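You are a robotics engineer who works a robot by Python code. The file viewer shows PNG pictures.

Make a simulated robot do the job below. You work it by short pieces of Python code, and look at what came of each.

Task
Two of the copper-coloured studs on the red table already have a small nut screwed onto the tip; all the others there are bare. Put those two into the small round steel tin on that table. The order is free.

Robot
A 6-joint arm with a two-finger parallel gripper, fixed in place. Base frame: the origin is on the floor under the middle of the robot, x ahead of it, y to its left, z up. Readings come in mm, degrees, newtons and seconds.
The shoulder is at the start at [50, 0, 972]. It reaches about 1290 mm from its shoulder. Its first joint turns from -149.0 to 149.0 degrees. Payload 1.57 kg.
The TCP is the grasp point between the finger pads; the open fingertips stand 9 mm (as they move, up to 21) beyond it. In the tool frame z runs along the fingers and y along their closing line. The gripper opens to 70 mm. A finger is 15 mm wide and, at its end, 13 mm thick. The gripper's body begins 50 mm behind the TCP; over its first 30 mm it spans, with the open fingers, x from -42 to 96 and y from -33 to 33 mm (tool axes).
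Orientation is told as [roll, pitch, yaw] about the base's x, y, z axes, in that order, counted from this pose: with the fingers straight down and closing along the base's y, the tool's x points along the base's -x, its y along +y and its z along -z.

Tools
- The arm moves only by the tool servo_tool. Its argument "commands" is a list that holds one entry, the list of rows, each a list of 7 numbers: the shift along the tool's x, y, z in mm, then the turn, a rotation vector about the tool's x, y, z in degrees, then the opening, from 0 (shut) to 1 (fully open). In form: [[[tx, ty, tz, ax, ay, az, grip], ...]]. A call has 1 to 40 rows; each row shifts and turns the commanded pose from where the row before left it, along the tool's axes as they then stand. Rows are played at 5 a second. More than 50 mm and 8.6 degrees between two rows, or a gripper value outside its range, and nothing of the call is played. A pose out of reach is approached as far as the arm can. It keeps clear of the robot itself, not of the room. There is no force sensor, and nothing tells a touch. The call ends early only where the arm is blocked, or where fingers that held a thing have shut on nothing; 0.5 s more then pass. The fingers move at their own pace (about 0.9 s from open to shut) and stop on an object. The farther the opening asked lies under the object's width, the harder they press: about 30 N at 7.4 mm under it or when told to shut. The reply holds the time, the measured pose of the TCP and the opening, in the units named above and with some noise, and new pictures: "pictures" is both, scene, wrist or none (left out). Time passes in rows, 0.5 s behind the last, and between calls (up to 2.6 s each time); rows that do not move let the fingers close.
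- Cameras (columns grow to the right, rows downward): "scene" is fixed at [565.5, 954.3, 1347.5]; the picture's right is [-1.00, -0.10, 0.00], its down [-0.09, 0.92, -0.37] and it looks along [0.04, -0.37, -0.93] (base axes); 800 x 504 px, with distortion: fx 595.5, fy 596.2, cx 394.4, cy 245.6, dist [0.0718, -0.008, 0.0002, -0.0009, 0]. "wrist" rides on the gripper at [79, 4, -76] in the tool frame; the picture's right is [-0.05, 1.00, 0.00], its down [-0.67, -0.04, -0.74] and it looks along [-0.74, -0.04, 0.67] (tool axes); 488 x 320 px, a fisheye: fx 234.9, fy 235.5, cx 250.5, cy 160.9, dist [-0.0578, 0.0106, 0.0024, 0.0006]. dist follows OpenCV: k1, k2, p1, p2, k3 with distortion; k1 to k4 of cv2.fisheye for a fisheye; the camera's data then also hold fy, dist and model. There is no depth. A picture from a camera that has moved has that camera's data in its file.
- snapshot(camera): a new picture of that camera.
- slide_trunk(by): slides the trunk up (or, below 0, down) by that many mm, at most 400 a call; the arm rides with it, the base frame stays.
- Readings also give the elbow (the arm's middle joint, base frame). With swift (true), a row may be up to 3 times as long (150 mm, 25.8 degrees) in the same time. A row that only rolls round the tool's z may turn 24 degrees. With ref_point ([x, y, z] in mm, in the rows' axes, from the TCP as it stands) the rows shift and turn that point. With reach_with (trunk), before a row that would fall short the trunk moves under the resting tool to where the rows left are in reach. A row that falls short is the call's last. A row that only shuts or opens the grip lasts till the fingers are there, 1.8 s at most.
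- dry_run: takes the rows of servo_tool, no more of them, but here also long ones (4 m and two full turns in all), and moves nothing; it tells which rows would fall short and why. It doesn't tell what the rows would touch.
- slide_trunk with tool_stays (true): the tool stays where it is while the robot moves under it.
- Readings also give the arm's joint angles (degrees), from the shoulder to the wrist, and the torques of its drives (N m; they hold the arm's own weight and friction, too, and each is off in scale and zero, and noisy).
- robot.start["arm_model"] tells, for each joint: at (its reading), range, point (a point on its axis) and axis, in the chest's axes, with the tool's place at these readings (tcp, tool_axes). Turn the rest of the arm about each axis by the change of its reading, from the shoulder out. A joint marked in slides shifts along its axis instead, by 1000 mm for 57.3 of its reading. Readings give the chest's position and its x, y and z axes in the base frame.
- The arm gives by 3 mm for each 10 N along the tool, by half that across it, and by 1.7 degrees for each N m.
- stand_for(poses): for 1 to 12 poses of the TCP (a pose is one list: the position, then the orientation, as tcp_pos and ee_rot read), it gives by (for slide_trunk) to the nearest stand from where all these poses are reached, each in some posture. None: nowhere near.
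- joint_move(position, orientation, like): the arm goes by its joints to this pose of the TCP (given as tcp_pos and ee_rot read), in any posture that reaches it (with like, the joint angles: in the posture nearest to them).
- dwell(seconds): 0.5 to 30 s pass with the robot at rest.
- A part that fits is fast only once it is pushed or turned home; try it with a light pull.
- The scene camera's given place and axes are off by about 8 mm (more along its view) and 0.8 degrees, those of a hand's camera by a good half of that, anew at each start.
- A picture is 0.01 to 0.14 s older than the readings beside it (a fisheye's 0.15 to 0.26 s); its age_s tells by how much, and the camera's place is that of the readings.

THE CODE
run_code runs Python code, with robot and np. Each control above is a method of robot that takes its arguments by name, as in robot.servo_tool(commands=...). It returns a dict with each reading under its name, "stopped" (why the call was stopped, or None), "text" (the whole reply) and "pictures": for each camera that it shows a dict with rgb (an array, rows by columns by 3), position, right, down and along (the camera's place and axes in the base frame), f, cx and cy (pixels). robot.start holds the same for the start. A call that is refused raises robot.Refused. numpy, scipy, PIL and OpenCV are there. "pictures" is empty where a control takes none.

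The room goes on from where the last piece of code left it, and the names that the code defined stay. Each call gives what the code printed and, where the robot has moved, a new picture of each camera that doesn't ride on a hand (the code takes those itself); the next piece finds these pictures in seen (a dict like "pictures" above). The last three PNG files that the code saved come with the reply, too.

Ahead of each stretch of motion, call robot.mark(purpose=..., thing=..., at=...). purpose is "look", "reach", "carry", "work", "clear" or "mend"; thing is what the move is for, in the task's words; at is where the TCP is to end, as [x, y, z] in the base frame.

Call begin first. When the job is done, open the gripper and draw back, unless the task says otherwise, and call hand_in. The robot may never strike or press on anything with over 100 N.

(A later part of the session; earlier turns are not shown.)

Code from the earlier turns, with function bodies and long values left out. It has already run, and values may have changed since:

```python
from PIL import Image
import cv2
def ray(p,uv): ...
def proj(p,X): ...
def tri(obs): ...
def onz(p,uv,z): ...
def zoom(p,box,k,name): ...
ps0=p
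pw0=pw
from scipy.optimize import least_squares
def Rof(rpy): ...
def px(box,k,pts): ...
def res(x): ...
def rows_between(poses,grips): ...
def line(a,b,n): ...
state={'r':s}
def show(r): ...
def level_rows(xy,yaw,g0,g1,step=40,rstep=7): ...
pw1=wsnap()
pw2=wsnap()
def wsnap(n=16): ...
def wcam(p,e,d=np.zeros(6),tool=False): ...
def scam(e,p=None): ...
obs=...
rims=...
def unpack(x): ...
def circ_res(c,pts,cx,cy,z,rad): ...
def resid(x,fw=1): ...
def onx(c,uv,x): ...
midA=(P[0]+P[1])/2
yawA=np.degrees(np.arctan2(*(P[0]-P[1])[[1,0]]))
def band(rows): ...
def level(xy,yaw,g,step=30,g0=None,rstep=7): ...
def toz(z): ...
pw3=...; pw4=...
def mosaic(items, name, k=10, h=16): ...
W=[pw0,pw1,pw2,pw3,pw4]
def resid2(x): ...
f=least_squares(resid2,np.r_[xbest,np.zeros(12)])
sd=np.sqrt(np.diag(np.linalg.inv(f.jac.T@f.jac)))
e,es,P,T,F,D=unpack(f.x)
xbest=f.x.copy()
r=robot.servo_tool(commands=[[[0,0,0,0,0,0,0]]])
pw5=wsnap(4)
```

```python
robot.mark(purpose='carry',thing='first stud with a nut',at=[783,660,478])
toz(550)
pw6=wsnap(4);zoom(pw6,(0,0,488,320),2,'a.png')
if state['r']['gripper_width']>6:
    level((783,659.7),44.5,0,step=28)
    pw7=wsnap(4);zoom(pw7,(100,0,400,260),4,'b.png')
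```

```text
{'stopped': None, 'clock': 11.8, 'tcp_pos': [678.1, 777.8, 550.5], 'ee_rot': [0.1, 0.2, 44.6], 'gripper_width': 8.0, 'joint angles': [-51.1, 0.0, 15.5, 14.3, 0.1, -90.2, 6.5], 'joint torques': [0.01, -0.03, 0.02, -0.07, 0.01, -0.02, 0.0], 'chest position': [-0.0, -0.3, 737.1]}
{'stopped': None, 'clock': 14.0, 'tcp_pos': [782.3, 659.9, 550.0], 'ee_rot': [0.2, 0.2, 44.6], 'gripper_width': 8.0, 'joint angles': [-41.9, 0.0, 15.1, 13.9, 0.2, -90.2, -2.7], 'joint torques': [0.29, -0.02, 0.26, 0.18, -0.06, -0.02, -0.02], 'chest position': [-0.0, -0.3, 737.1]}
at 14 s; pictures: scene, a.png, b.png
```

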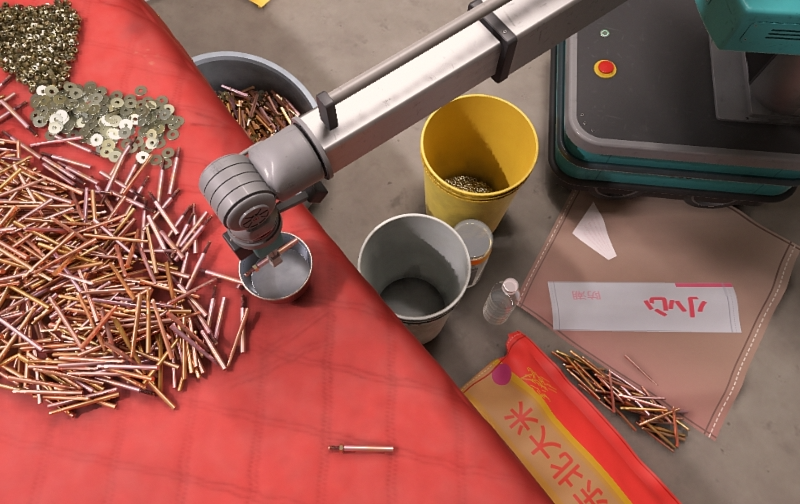

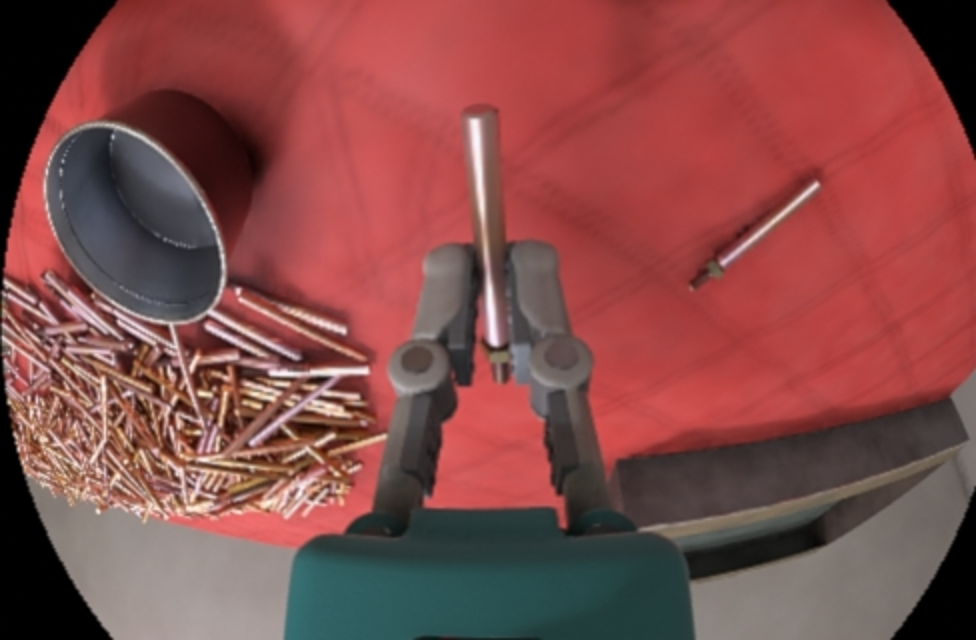

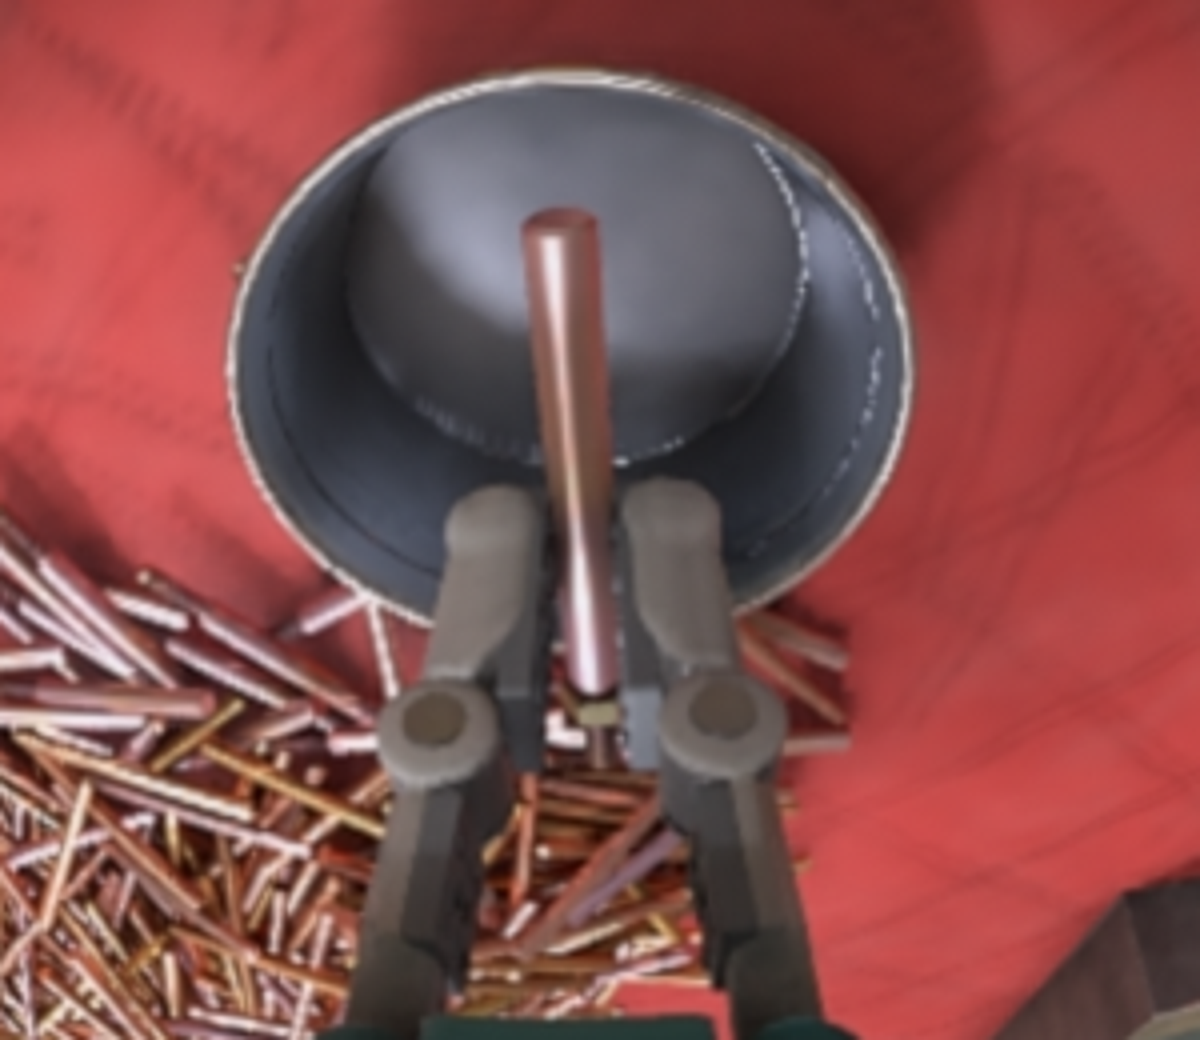

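```python
def fitc(c,pts,z):
    Q=onz(c,pts,z);g=least_squares(lambda x:np.linalg.norm(Q[:,:2]-x[:2],axis=1)-x[2],[783,660,50]);return g.x,np.abs(g.fun).max()
c7=wcam(pw7,e)
rim7=px((100,0),4,[(570,77),(700,98),(810,162),(885,270),(909,370),(880,490),(810,570),(755,605),(420,620),(320,563),(255,470),(232,360),(255,265),(320,175),(430,105)])
bot7=px((100,0),4,[(758,148),(790,203),(804,270),(785,335),(680,441),(620,462),(520,460),(440,425),(370,355),(349,280),(360,205),(388,150)])
for z_ in (498,499.6,501): print(z_,fitc(c7,rim7,z_))
for z_ in (450,452,455): print(z_,fitc(c7,bot7,z_))
ends=px((100,0),4,[(560,218),(601,765)])
for z_ in (531,532,533): print(onz(c7,ends,z_), onz(c7,ends,z_).mean(0))
```

```text
498 (array([785.98, 659.49,  55.51]), np.float64(0.8323357062309498))
499.6 (array([785.14, 658.82,  54.79]), np.float64(0.8216490960714822))
501 (array([784.41, 658.24,  54.17]), np.float64(0.8122983264998069))
450 (array([785.4 , 659.11,  46.34]), np.float64(0.7527202279403653))
452 (array([784.65, 658.51,  45.81]), np.float64(0.7439989964244589))
455 (array([783.53, 657.6 ,  45.  ]), np.float64(0.7309171060946582))
[[750.01 628.63 531.  ]
 [818.52 695.18 531.  ]] [784.27 661.9  531.  ]
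[[749.69 628.4  532.  ]
 [817.46 694.22 532.  ]] [783.57 661.31 532.  ]
[[749.37 628.17 533.  ]
 [816.39 693.26 533.  ]] [782.88 660.71 533.  ]
at 14 s; pictures: none, as the robot has not moved
```

```python
robot.mark(purpose='carry',thing='first stud with a nut',at=[782.5,660,484])
toz(484)
pw8=wsnap(2);zoom(pw8,(80,0,420,260),3,'a.png')
if state['r']['stopped'] is None:
    robot.mark(purpose='clear',thing='first stud with a nut',at=[782.5,660,545])
    r=robot.servo_tool(commands=[[[0,0,0,0,0,0,0.43]]]);show(r)
    toz(545)
    pw9=wsnap(4);zoom(pw9,(80,0,420,260),3,'b.png')
```

```text
{'stopped': None, 'clock': 15.2, 'tcp_pos': [784.1, 661.3, 483.9], 'ee_rot': [0.2, 0.1, 44.6], 'gripper_width': 8.0, 'joint angles': [-42.0, 0.0, 15.1, 13.9, 0.2, -90.1, -2.6], 'joint torques': [0.5, -0.03, -0.41, -0.46, -0.12, -0.03, -0.03], 'chest position': [-1.1, 0.2, 670.5]}
{'stopped': None, 'clock': 16.0, 'tcp_pos': [784.1, 661.4, 483.6], 'ee_rot': [0.2, 0.1, 44.6], 'gripper_width': 29.6, 'joint angles': [-42.0, 0.0, 15.1, 13.9, 0.2, -90.1, -2.6], 'joint torques': [-0.11, -0.05, 0.22, 0.06, -0.01, -0.06, 0.0], 'chest position': [-0.9, 0.4, 670.5]}
{'stopped': None, 'clock': 17.3, 'tcp_pos': [784.7, 659.9, 544.9], 'ee_rot': [0.1, 0.1, 44.6], 'gripper_width': 29.6, 'joint angles': [-41.9, 0.0, 15.1, 13.9, 0.1, -90.1, -2.6], 'joint torques': [0.37, -0.02, 0.14, 0.21, 0.08, -0.02, -0.02], 'chest position': [-0.6, 1.0, 730.9]}
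at 17 s; pictures: scene, a.png, b.png
```

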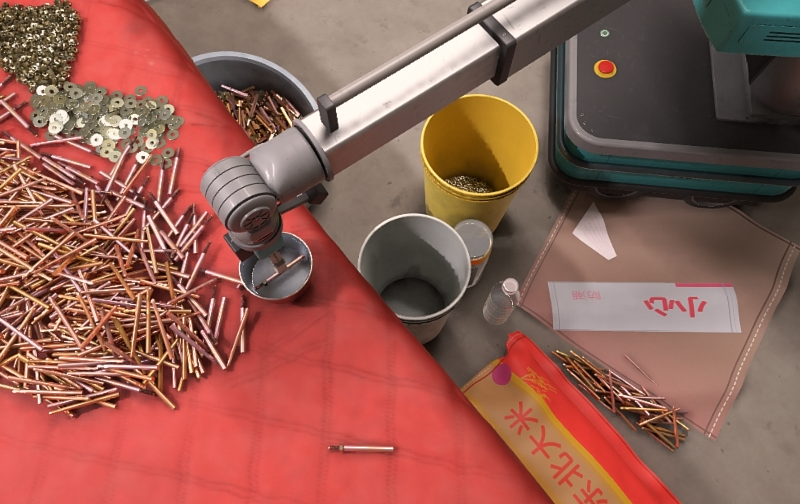

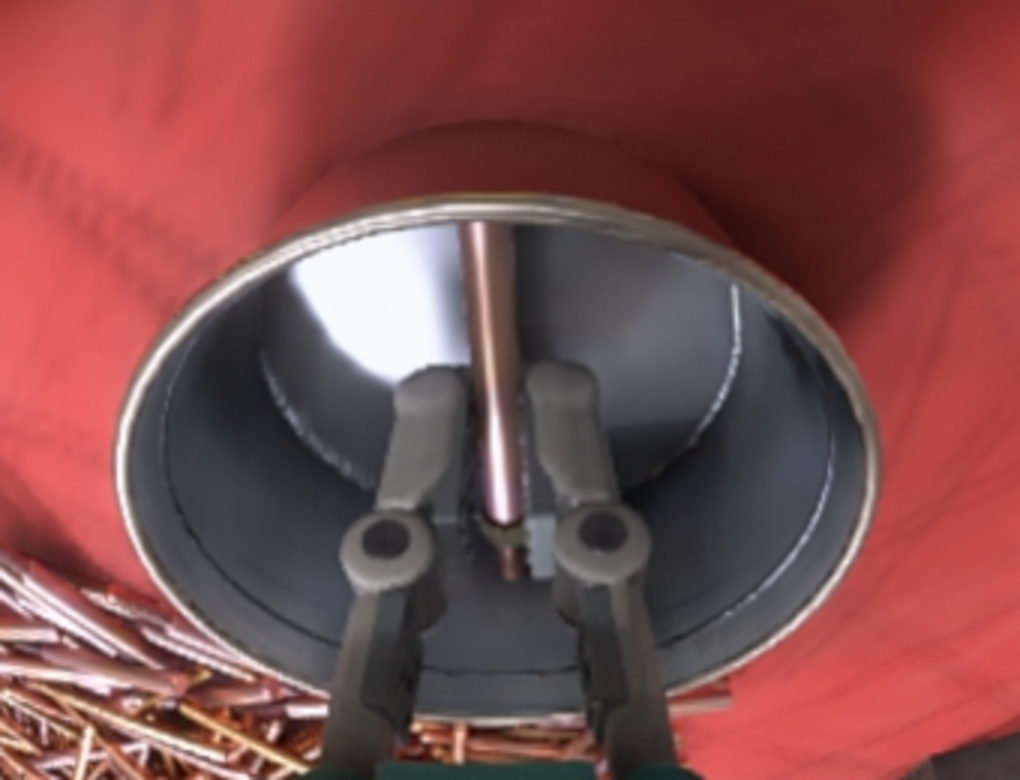

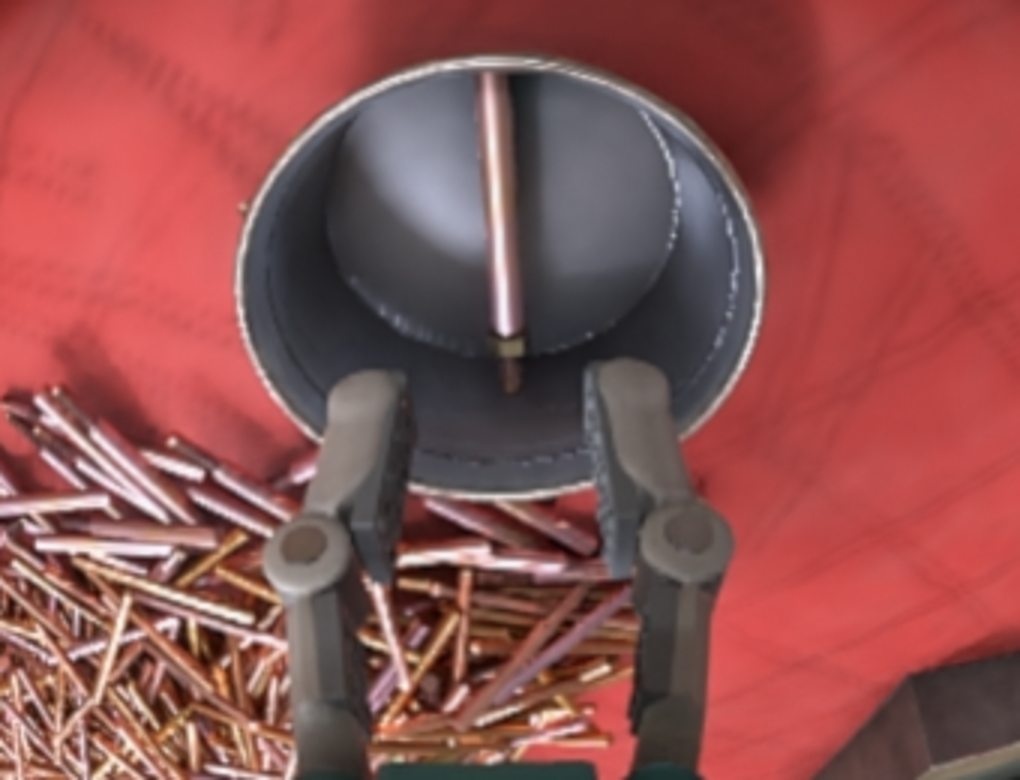

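```python
c3=wcam(pw3,e,D[3]);tray=onz(c3,px((0,0),3,[(955,680),(1425,592)]),450);print('tray edge',tray)
midB=(P[3]+P[4])/2;yawB=np.degrees(np.arctan2(*(P[3]-P[4])[[1,0]]));print(midB,yawB)
assert min(np.linalg.norm(tray[0,:2]+t*(tray[1,:2]-tray[0,:2])-midB[:2]) for t in np.linspace(0,1,20))>100
robot.mark(purpose='reach',thing='second stud with a nut',at=[623,906,471.5])
if level(midB,yawB,0.43,step=32):
    pw10=wsnap(4)
    toz(492)
    pw11=wsnap(4);zoom(pw11,(160,0,340,200),6,'a.png')
```

```text
tray edge [[ 812.84 1064.45  450.  ]
 [ 476.75 1400.21  450.  ]]
[622.95 905.97 454.34] 5.298793756868807
{'stopped': None, 'clock': 20.6, 'tcp_pos': [620.8, 903.3, 545.0], 'ee_rot': [-0.1, 0.0, 5.5], 'gripper_width': 29.6, 'joint angles': [-57.8, 0.0, 17.4, 16.3, -0.1, -90.0, 52.2], 'joint torques': [0.01, -0.04, 0.12, -0.25, 0.08, 0.06, -0.04], 'chest position': [-0.2, -0.4, 731.1]}
{'stopped': None, 'clock': 21.8, 'tcp_pos': [619.9, 904.9, 492.5], 'ee_rot': [0.0, -0.1, 5.7], 'gripper_width': 29.6, 'joint angles': [-57.8, 0.0, 17.4, 16.3, -0.1, -90.0, 52.1], 'joint torques': [0.08, -0.04, 0.25, -0.02, 0.02, -0.03, 0.0], 'chest position': [0.1, -0.0, 678.3]}
at 22 s; pictures: scene, a.png
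```

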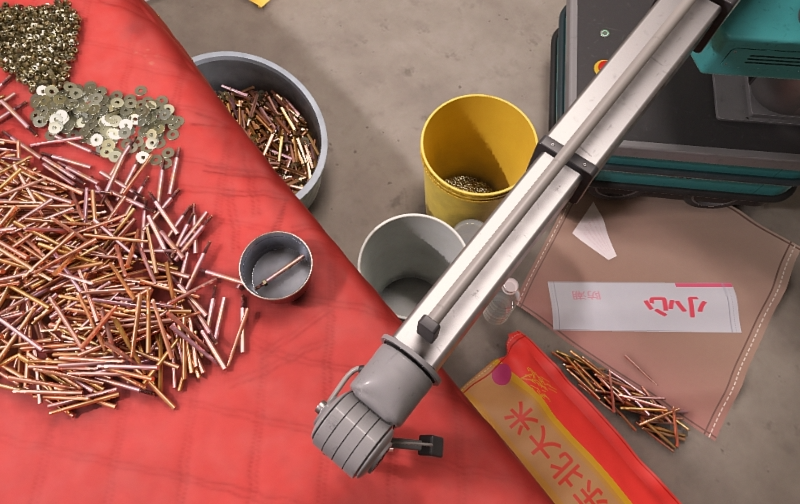

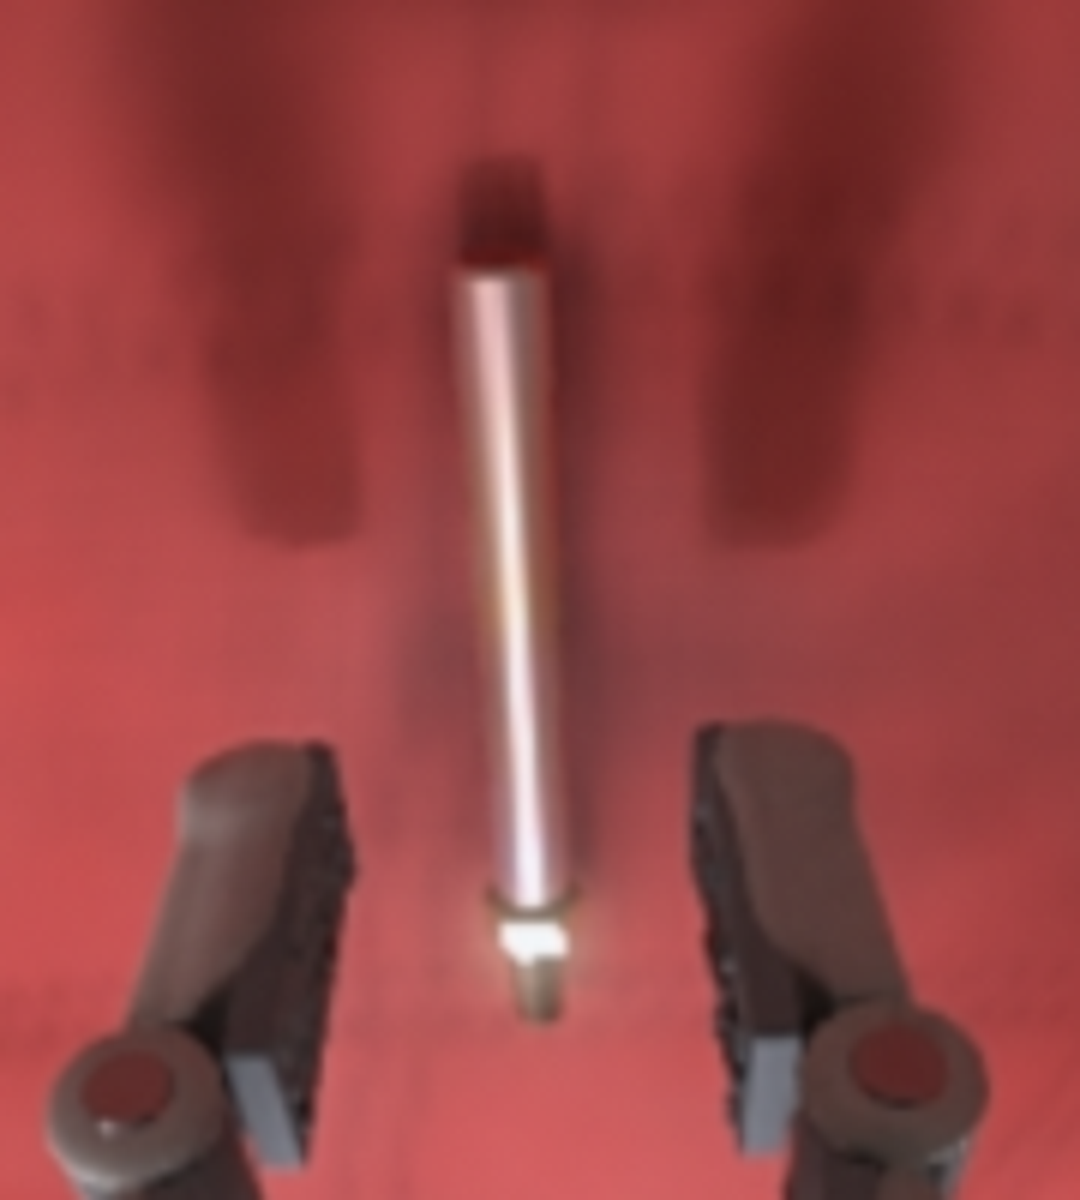

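```python
ps_mid=seen['scene']
robot.mark(purpose='reach',thing='second stud with a nut',at=[620,905,471.5])
toz(471.5)
r=robot.servo_tool(commands=[[[0,0,0,0,0,0,0]]]);show(r)
if r['gripper_width']>6:
    robot.mark(purpose='carry',thing='second stud with a nut',at=[782,659,490])
    toz(548)
pw12=wsnap(4);zoom(pw12,(160,20,340,220),6,'a.png')
zoom(ps_mid,(225,220,325,320),10,'b.png')
```

```text
{'stopped': None, 'clock': 22.7, 'tcp_pos': [619.6, 905.0, 471.1], 'ee_rot': [0.0, -0.1, 5.7], 'gripper_width': 29.6, 'joint angles': [-57.8, 0.0, 17.4, 16.3, -0.1, -90.0, 52.1], 'joint torques': [0.06, -0.05, 0.26, 0.04, 0.02, 0.0, 0.0], 'chest position': [0.3, 0.6, 658.3]}
{'stopped': None, 'clock': 23.7, 'tcp_pos': [619.6, 905.0, 471.1], 'ee_rot': [-0.2, 0.0, 5.2], 'gripper_width': 7.9, 'joint angles': [-57.8, 0.0, 17.4, 16.3, -0.1, -90.0, 52.6], 'joint torques': [0.1, -0.03, -0.09, -0.23, 0.0, -0.02, 0.0], 'chest position': [0.3, 0.6, 658.3]}
{'stopped': None, 'clock': 25.1, 'tcp_pos': [619.9, 904.3, 548.2], 'ee_rot': [-0.2, 0.0, 5.2], 'gripper_width': 7.9, 'joint angles': [-57.8, 0.0, 17.4, 16.3, -0.1, -90.0, 52.6], 'joint torques': [0.09, -0.04, 0.2, -0.08, 0.01, 0.0, -0.01], 'chest position': [0.8, 0.4, 734.0]}
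at 25 s; pictures: scene, a.png, b.png
```

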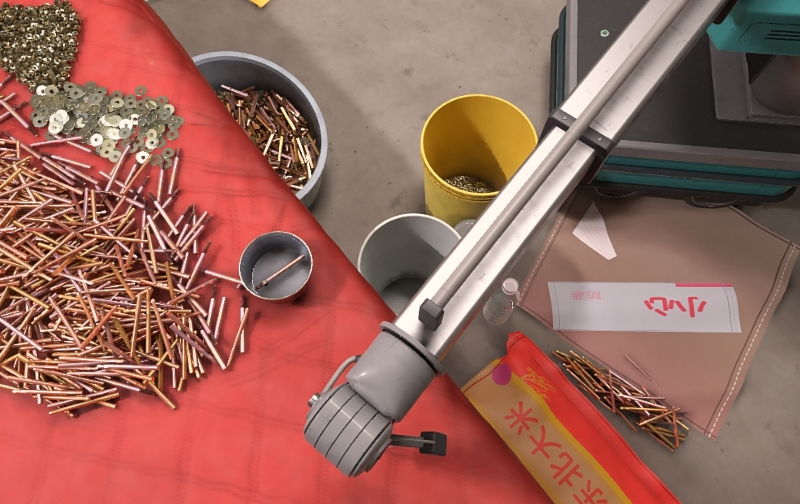

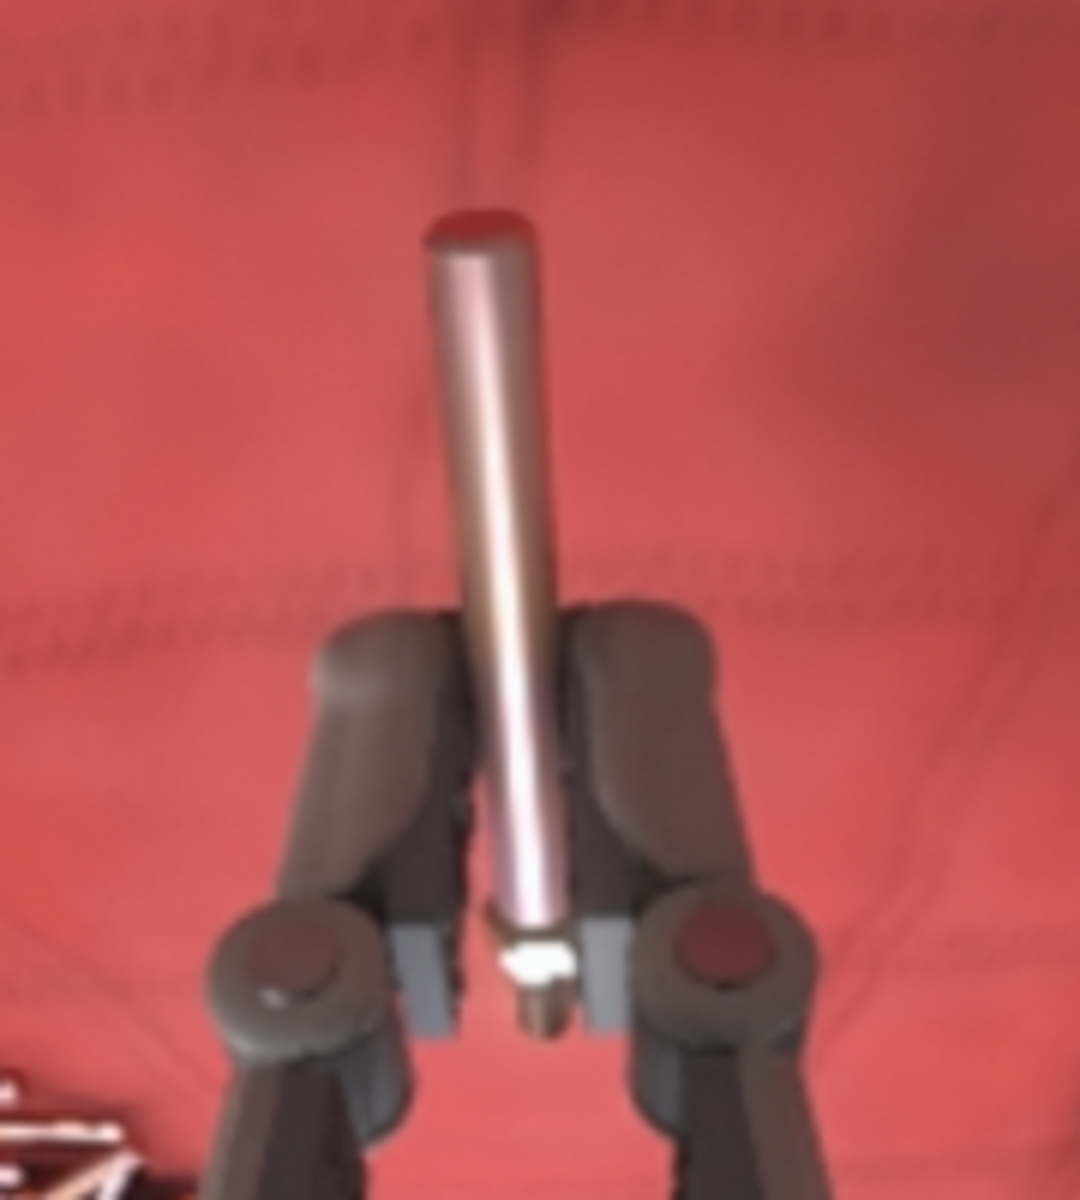

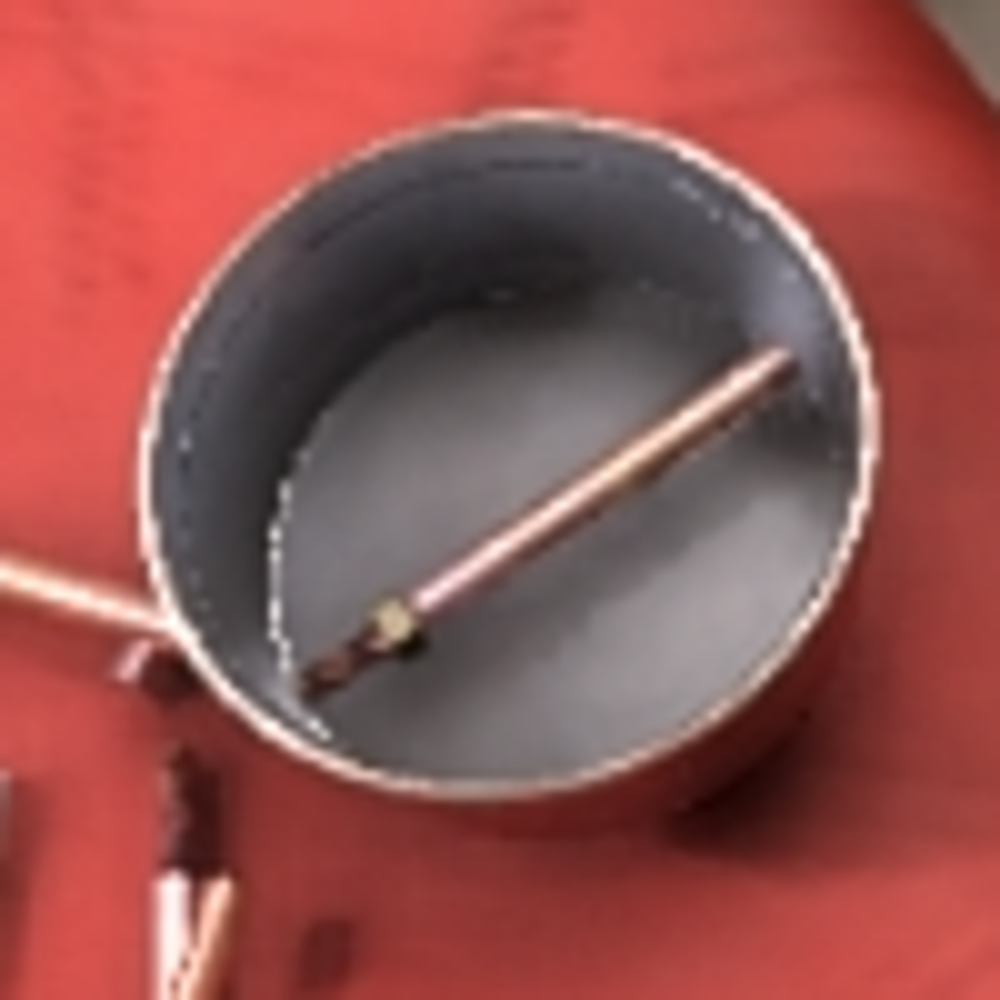

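```python
cs=scam(es,ps_mid);c9=wcam(pw9,e)
for a,b in (((300,690),(511,392)),((395,622),(511,343))):
    print(tri([(cs,px((225,220),10,a)),(c9,px((80,0),3,b))]))
c12=wcam(pw12,e,tool=True)
d=ray(c12,px((160,20),6,[(482,230),(544,1036)]));E=c12['position']+d*((17.5-c12['position'][2])/d[:,2:3]);print('held B',E)
d=ray(c12,ends);print('held A',c12['position']+d*((17.5-c12['position'][2])/d[:,2:3]))
rim9=px((80,0),3,[(500,63),(620,88),(710,155),(762,280),(735,375),(690,430),(570,487),(450,492),(310,425),(260,360),(240,280),(280,170),(380,88)])
tc,_=fitc(c9,rim9,499.6);print(tc,_)
tin=(tc[:2]+np.array([785,658.8]))/2
tgt=tin-(Rof([0,0,5.2])@E.mean(0))[:2];print(tgt)
robot.mark(purpose='carry',thing='second stud with a nut',at=[float(tgt[0]),float(tgt[1]),493])
level(tgt,5.2,0,step=30)
pw13=wsnap(4);zoom(pw13,(100,0,400,260),4,'a.png')
```

```text
(array([817.08, 692.78, 468.  ]), [0.5, 0.5])
(array([804.01, 680.81, 469.23]), [0.2, 0.2])
held B [[ 43.76   0.45  17.5 ]
 [-50.42  -0.09  17.5 ]]
held A [[ 45.54   0.44  17.5 ]
 [-48.72  -0.29  17.5 ]]
[784.46 660.18  53.81] 0.5230882371401719
[781.43 659.01]
{'stopped': None, 'clock': 28.4, 'tcp_pos': [782.8, 659.9, 548.7], 'ee_rot': [-0.1, 0.0, 5.2], 'gripper_width': 7.9, 'joint angles': [-42.1, 0.0, 15.0, 14.0, -0.1, -90.0, 36.9], 'joint torques': [-0.33, -0.03, -0.1, -0.27, 0.01, -0.02, -0.01], 'chest position': [0.9, 0.4, 734.0]}
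at 28 s; pictures: scene, a.png
```

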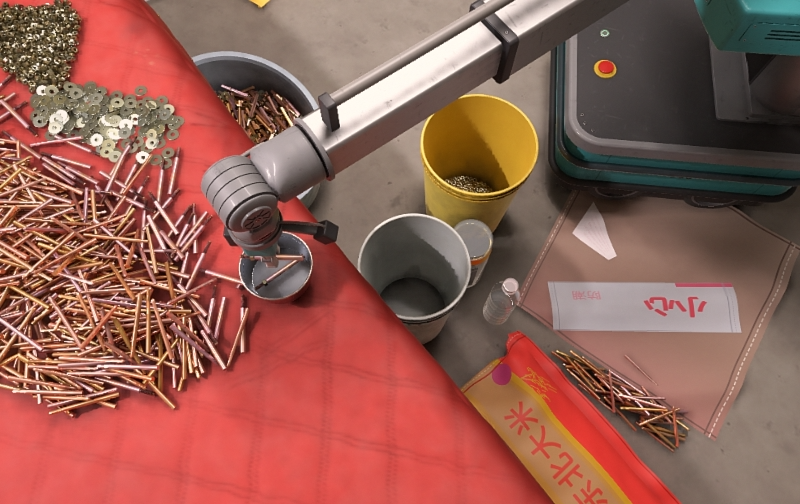

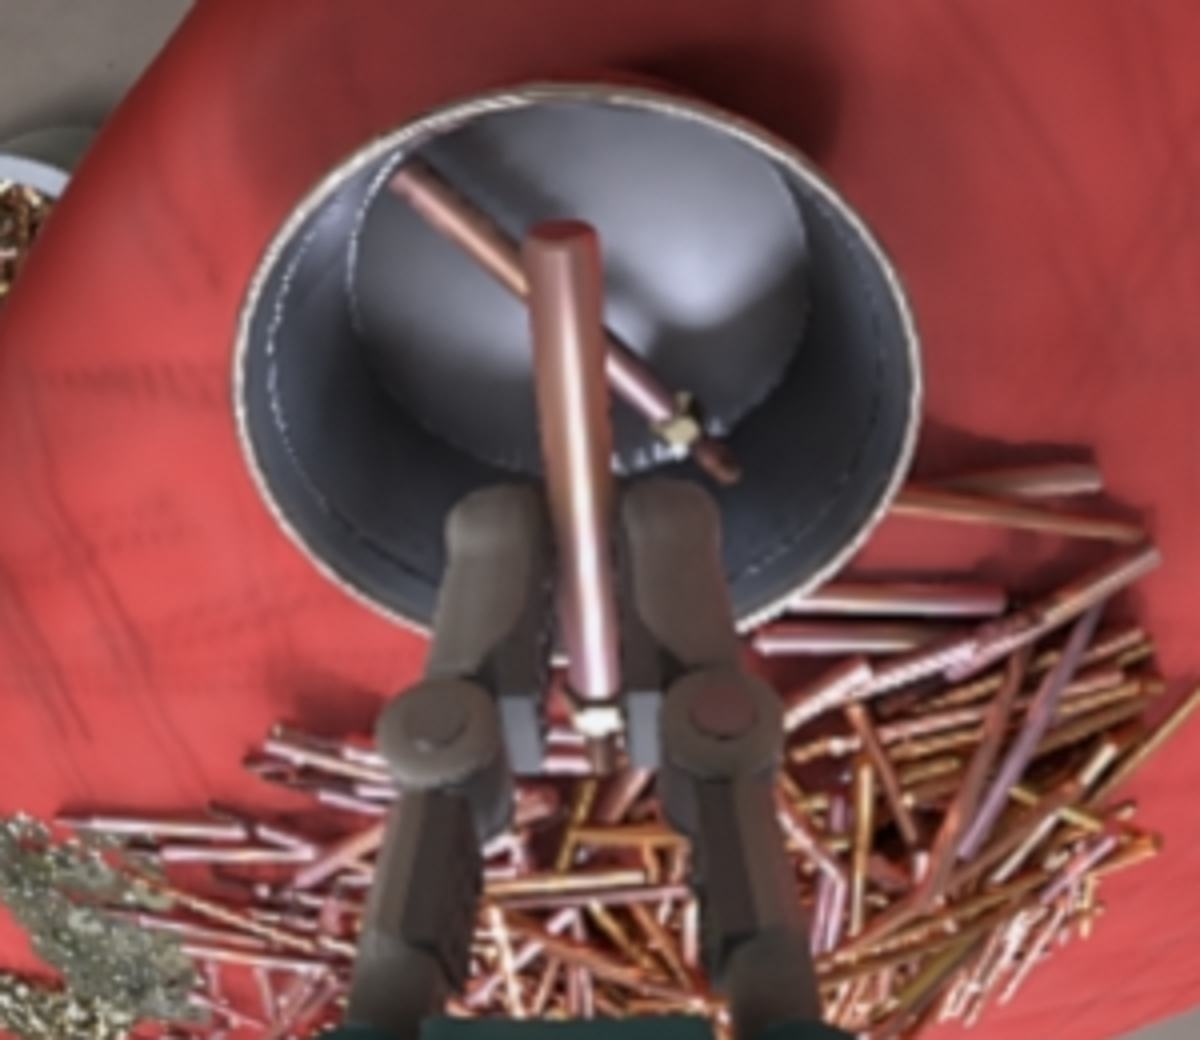

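```python
c13=wcam(pw13,e)
rim13=px((100,0),4,[(575,92),(700,112),(810,173),(885,275),(916,385),(888,505),(820,580),(760,620),(420,630),(325,575),(262,490),(238,380),(258,285),(325,188),(430,122)])
print(fitc(c13,rim13,499.6),fitc(c13,rim13,498.5))
print('stud centre',pw13['tcp']+Rof(pw13['rot'])@E.mean(0))
for a,b in (((300,690),(735,478)),((395,622),(681,431)),((790,358),(400,175))):
    print(tri([(cs,px((225,220),10,a)),(c13,px((100,0),4,b))]))
```

```text
(array([786.73, 658.05,  55.07]), np.float64(0.8762820493186609)) (array([787.5 , 658.05,  55.57]), np.float64(0.884221718751796))
stud centre [786.1  660.35 531.2 ]
(array([817.55, 692.09, 468.26]), [1.3, 1.3])
(array([804.93, 679.81, 469.86]), [1.7, 1.7])
(array([752.17, 628.56, 467.88]), [2.3, 2.3])
at 28 s; pictures: none, as the robot has not moved
```

```python
robot.mark(purpose='carry',thing='second stud with a nut',at=[783,660,494])
toz(494)
pw14=wsnap(2);zoom(pw14,(80,0,420,260),3,'a.png')
if state['r']['stopped'] is None:
    robot.mark(purpose='clear',thing='second stud with a nut',at=[783,660,640])
    r=robot.servo_tool(commands=[[[0,0,0,0,0,0,0.43]]]);show(r)
    toz(600)
    pw15=wsnap(4);zoom(pw15,(130,0,370,160),5,'b.png')
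```

```text
{'stopped': None, 'clock': 29.6, 'tcp_pos': [783.1, 660.1, 492.7], 'ee_rot': [-0.2, 0.0, 5.2], 'gripper_width': 7.9, 'joint angles': [-42.1, 0.0, 15.0, 14.0, -0.1, -90.0, 36.9], 'joint torques': [0.08, -0.04, 0.16, 0.01, 0.02, -0.02, 0.0], 'chest position': [-0.3, 0.9, 679.1]}
{'stopped': None, 'clock': 30.6, 'tcp_pos': [783.1, 660.1, 492.8], 'ee_rot': [-0.1, 0.0, 5.2], 'gripper_width': 29.7, 'joint angles': [-42.1, 0.0, 15.0, 14.0, -0.1, -90.0, 36.9], 'joint torques': [0.23, -0.03, -0.28, -0.17, -0.02, -0.02, 0.0], 'chest position': [-0.3, 0.9, 679.1]}
{'stopped': None, 'clock': 32.4, 'tcp_pos': [781.1, 660.1, 600.3], 'ee_rot': [-0.1, 0.0, 5.2], 'gripper_width': 29.7, 'joint angles': [-42.1, 0.0, 15.0, 14.0, -0.1, -90.0, 36.9], 'joint torques': [0.19, -0.03, 0.06, 0.01, 0.0, 0.01, 0.0], 'chest position': [0.5, -0.5, 785.3]}
at 32 s; pictures: scene, a.png, b.png
```

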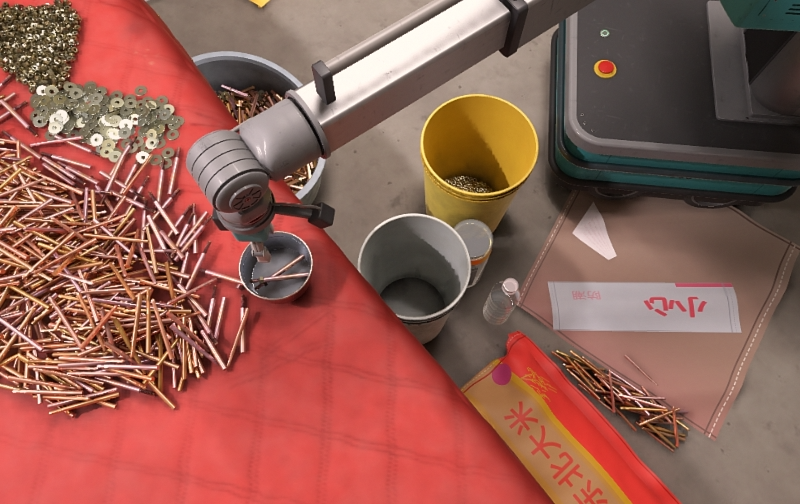

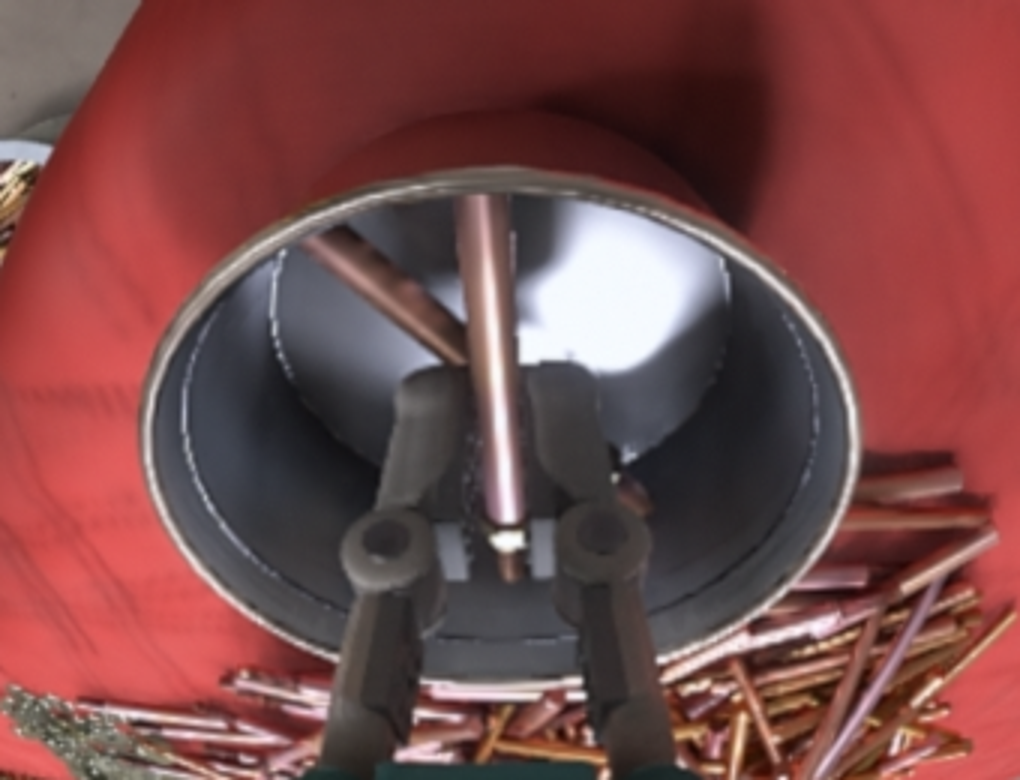

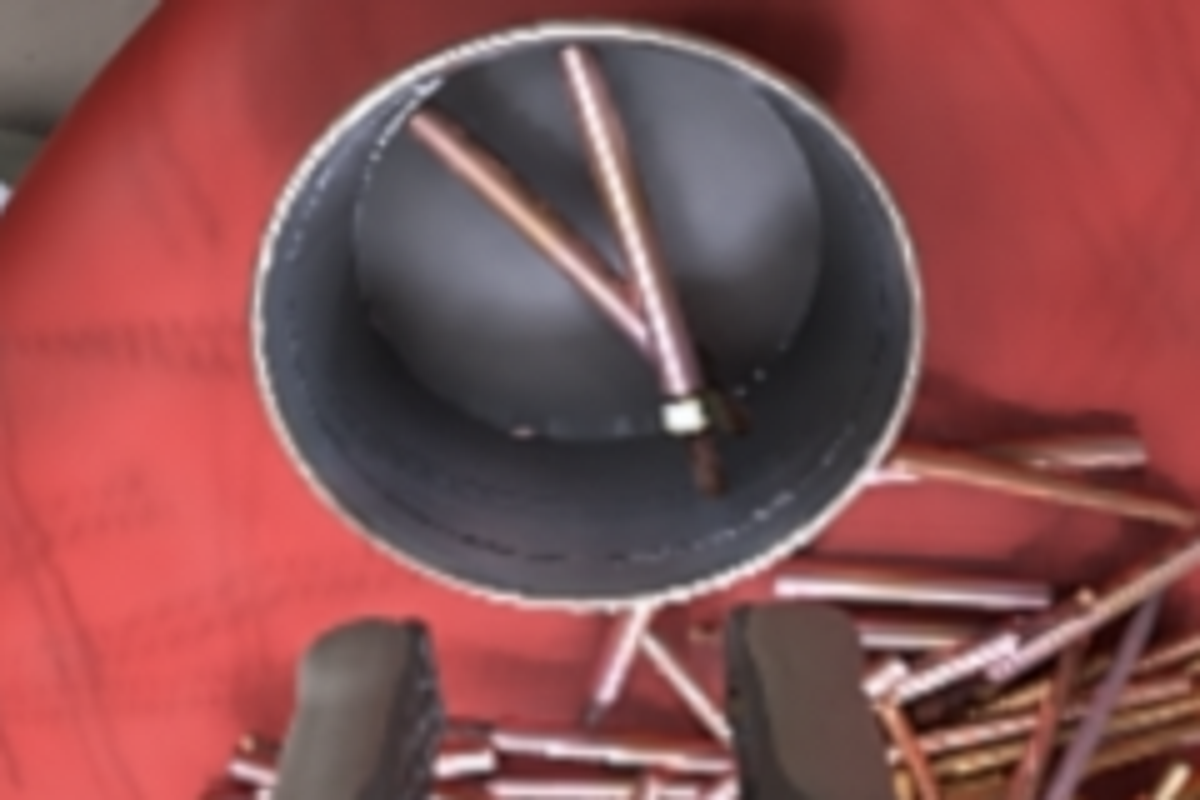

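```python
robot.mark(purpose='clear',thing='steel tin',at=[670,560,600])
level((670,560),5.2,1.0,step=35)
pe=robot.snapshot(camera='scene')['pictures']['scene']
zoom(pe,(225,220,325,320),10,'a.png')
df=np.abs(cv2.GaussianBlur(pe['rgb'],(3,3),0).astype(int)-cv2.GaussianBlur(ps0['rgb'],(3,3),0).astype(int)).max(2)
Image.fromarray(np.clip(df*3,0,255).astype(np.uint8)).resize((1200,756)).save('b.png')
c15=wcam(pw15,e)
for a,b in (((251.5,280),(710,493)),((307,274.5),(575,47))):
    print(tri([(scam(es,pe),a),(c15,px((130,0),5,b))]))
```

```text
{'stopped': None, 'clock': 34.1, 'tcp_pos': [671.4, 560.6, 602.5], 'ee_rot': [-0.1, 0.0, 5.2], 'gripper_width': 69.8, 'joint angles': [-42.1, 0.0, 10.7, 9.7, -0.1, -89.9, 36.9], 'joint torques': [-0.01, -0.04, 0.42, 0.37, 0.01, -0.1, 0.0], 'chest position': [0.5, -0.5, 785.4]}
(array([819.4 , 684.74, 484.53]), [0.2, 0.2])
(array([741.37, 656.13, 451.01]), [1.4, 1.4])
at 34 s; pictures: scene, a.png, b.png
```

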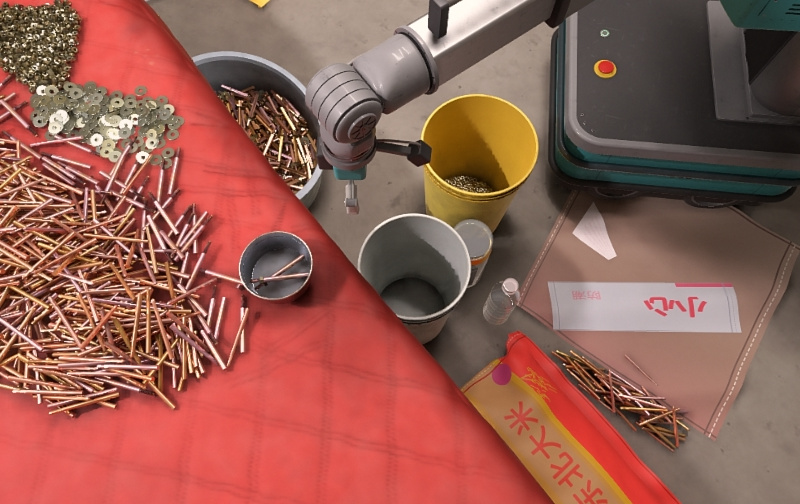

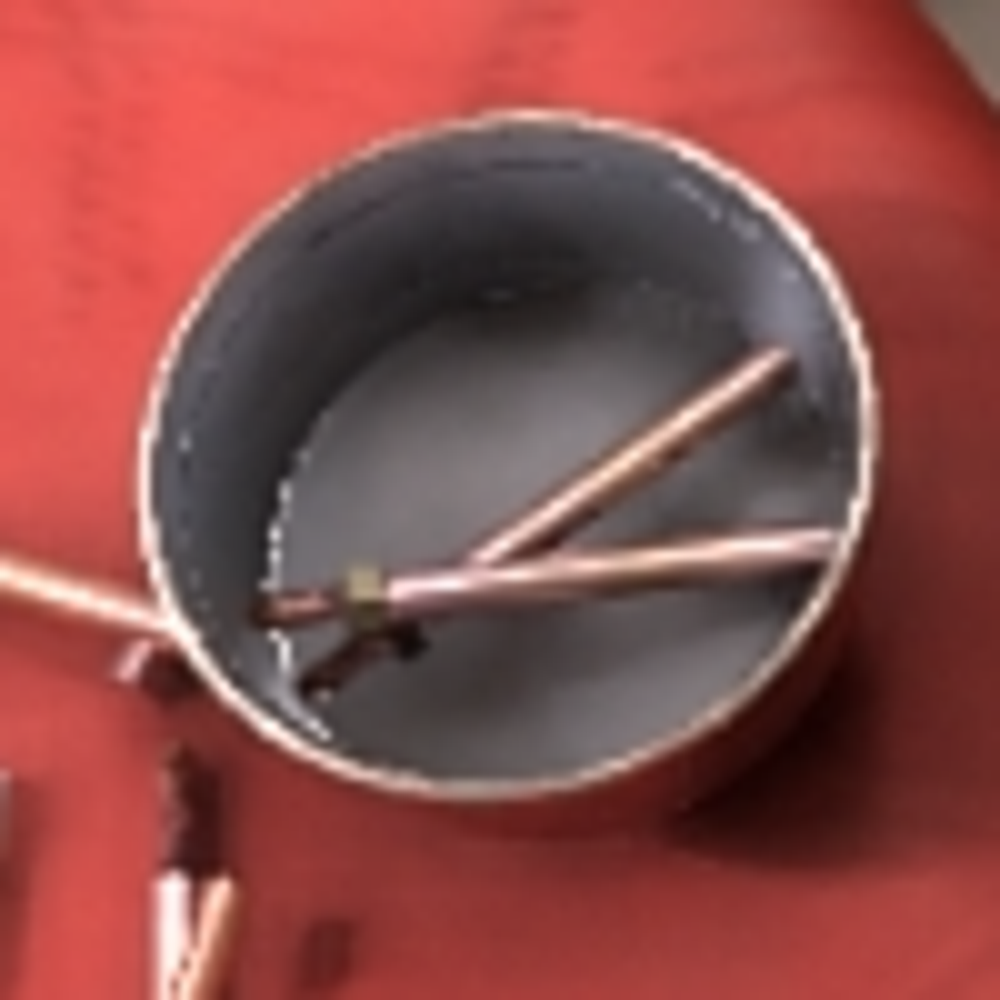

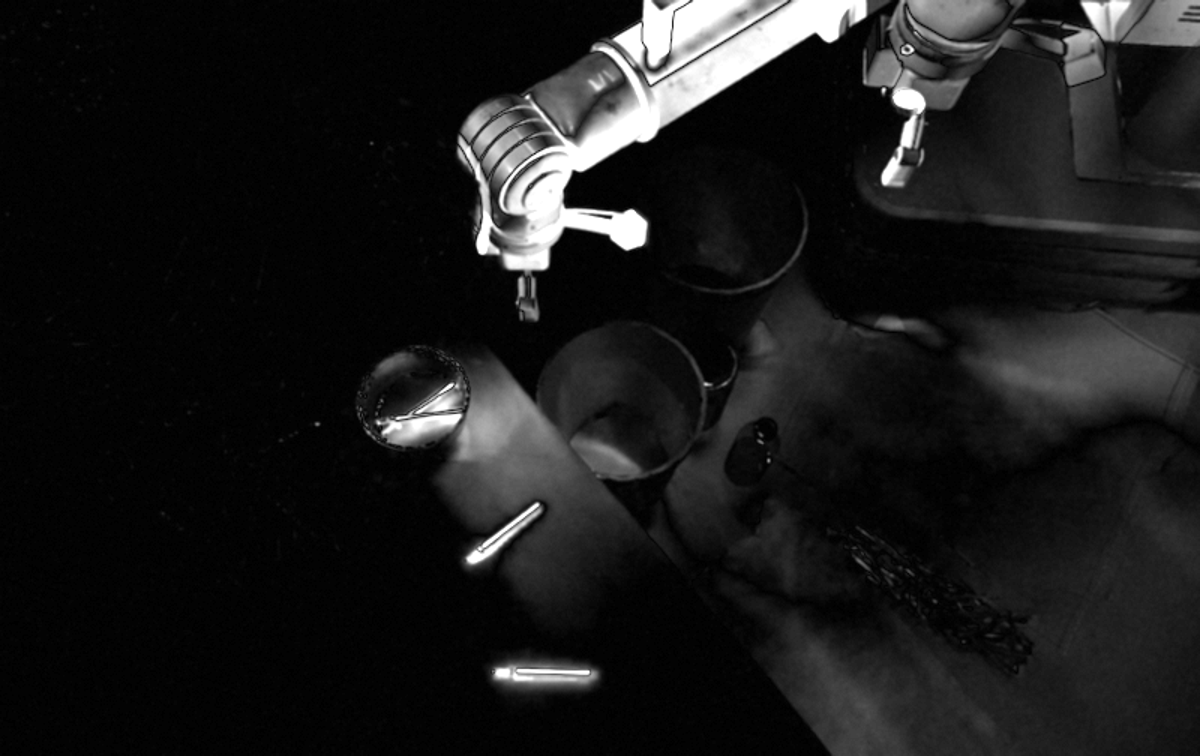

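Request:
hand_in()

```text
Handed in.
```

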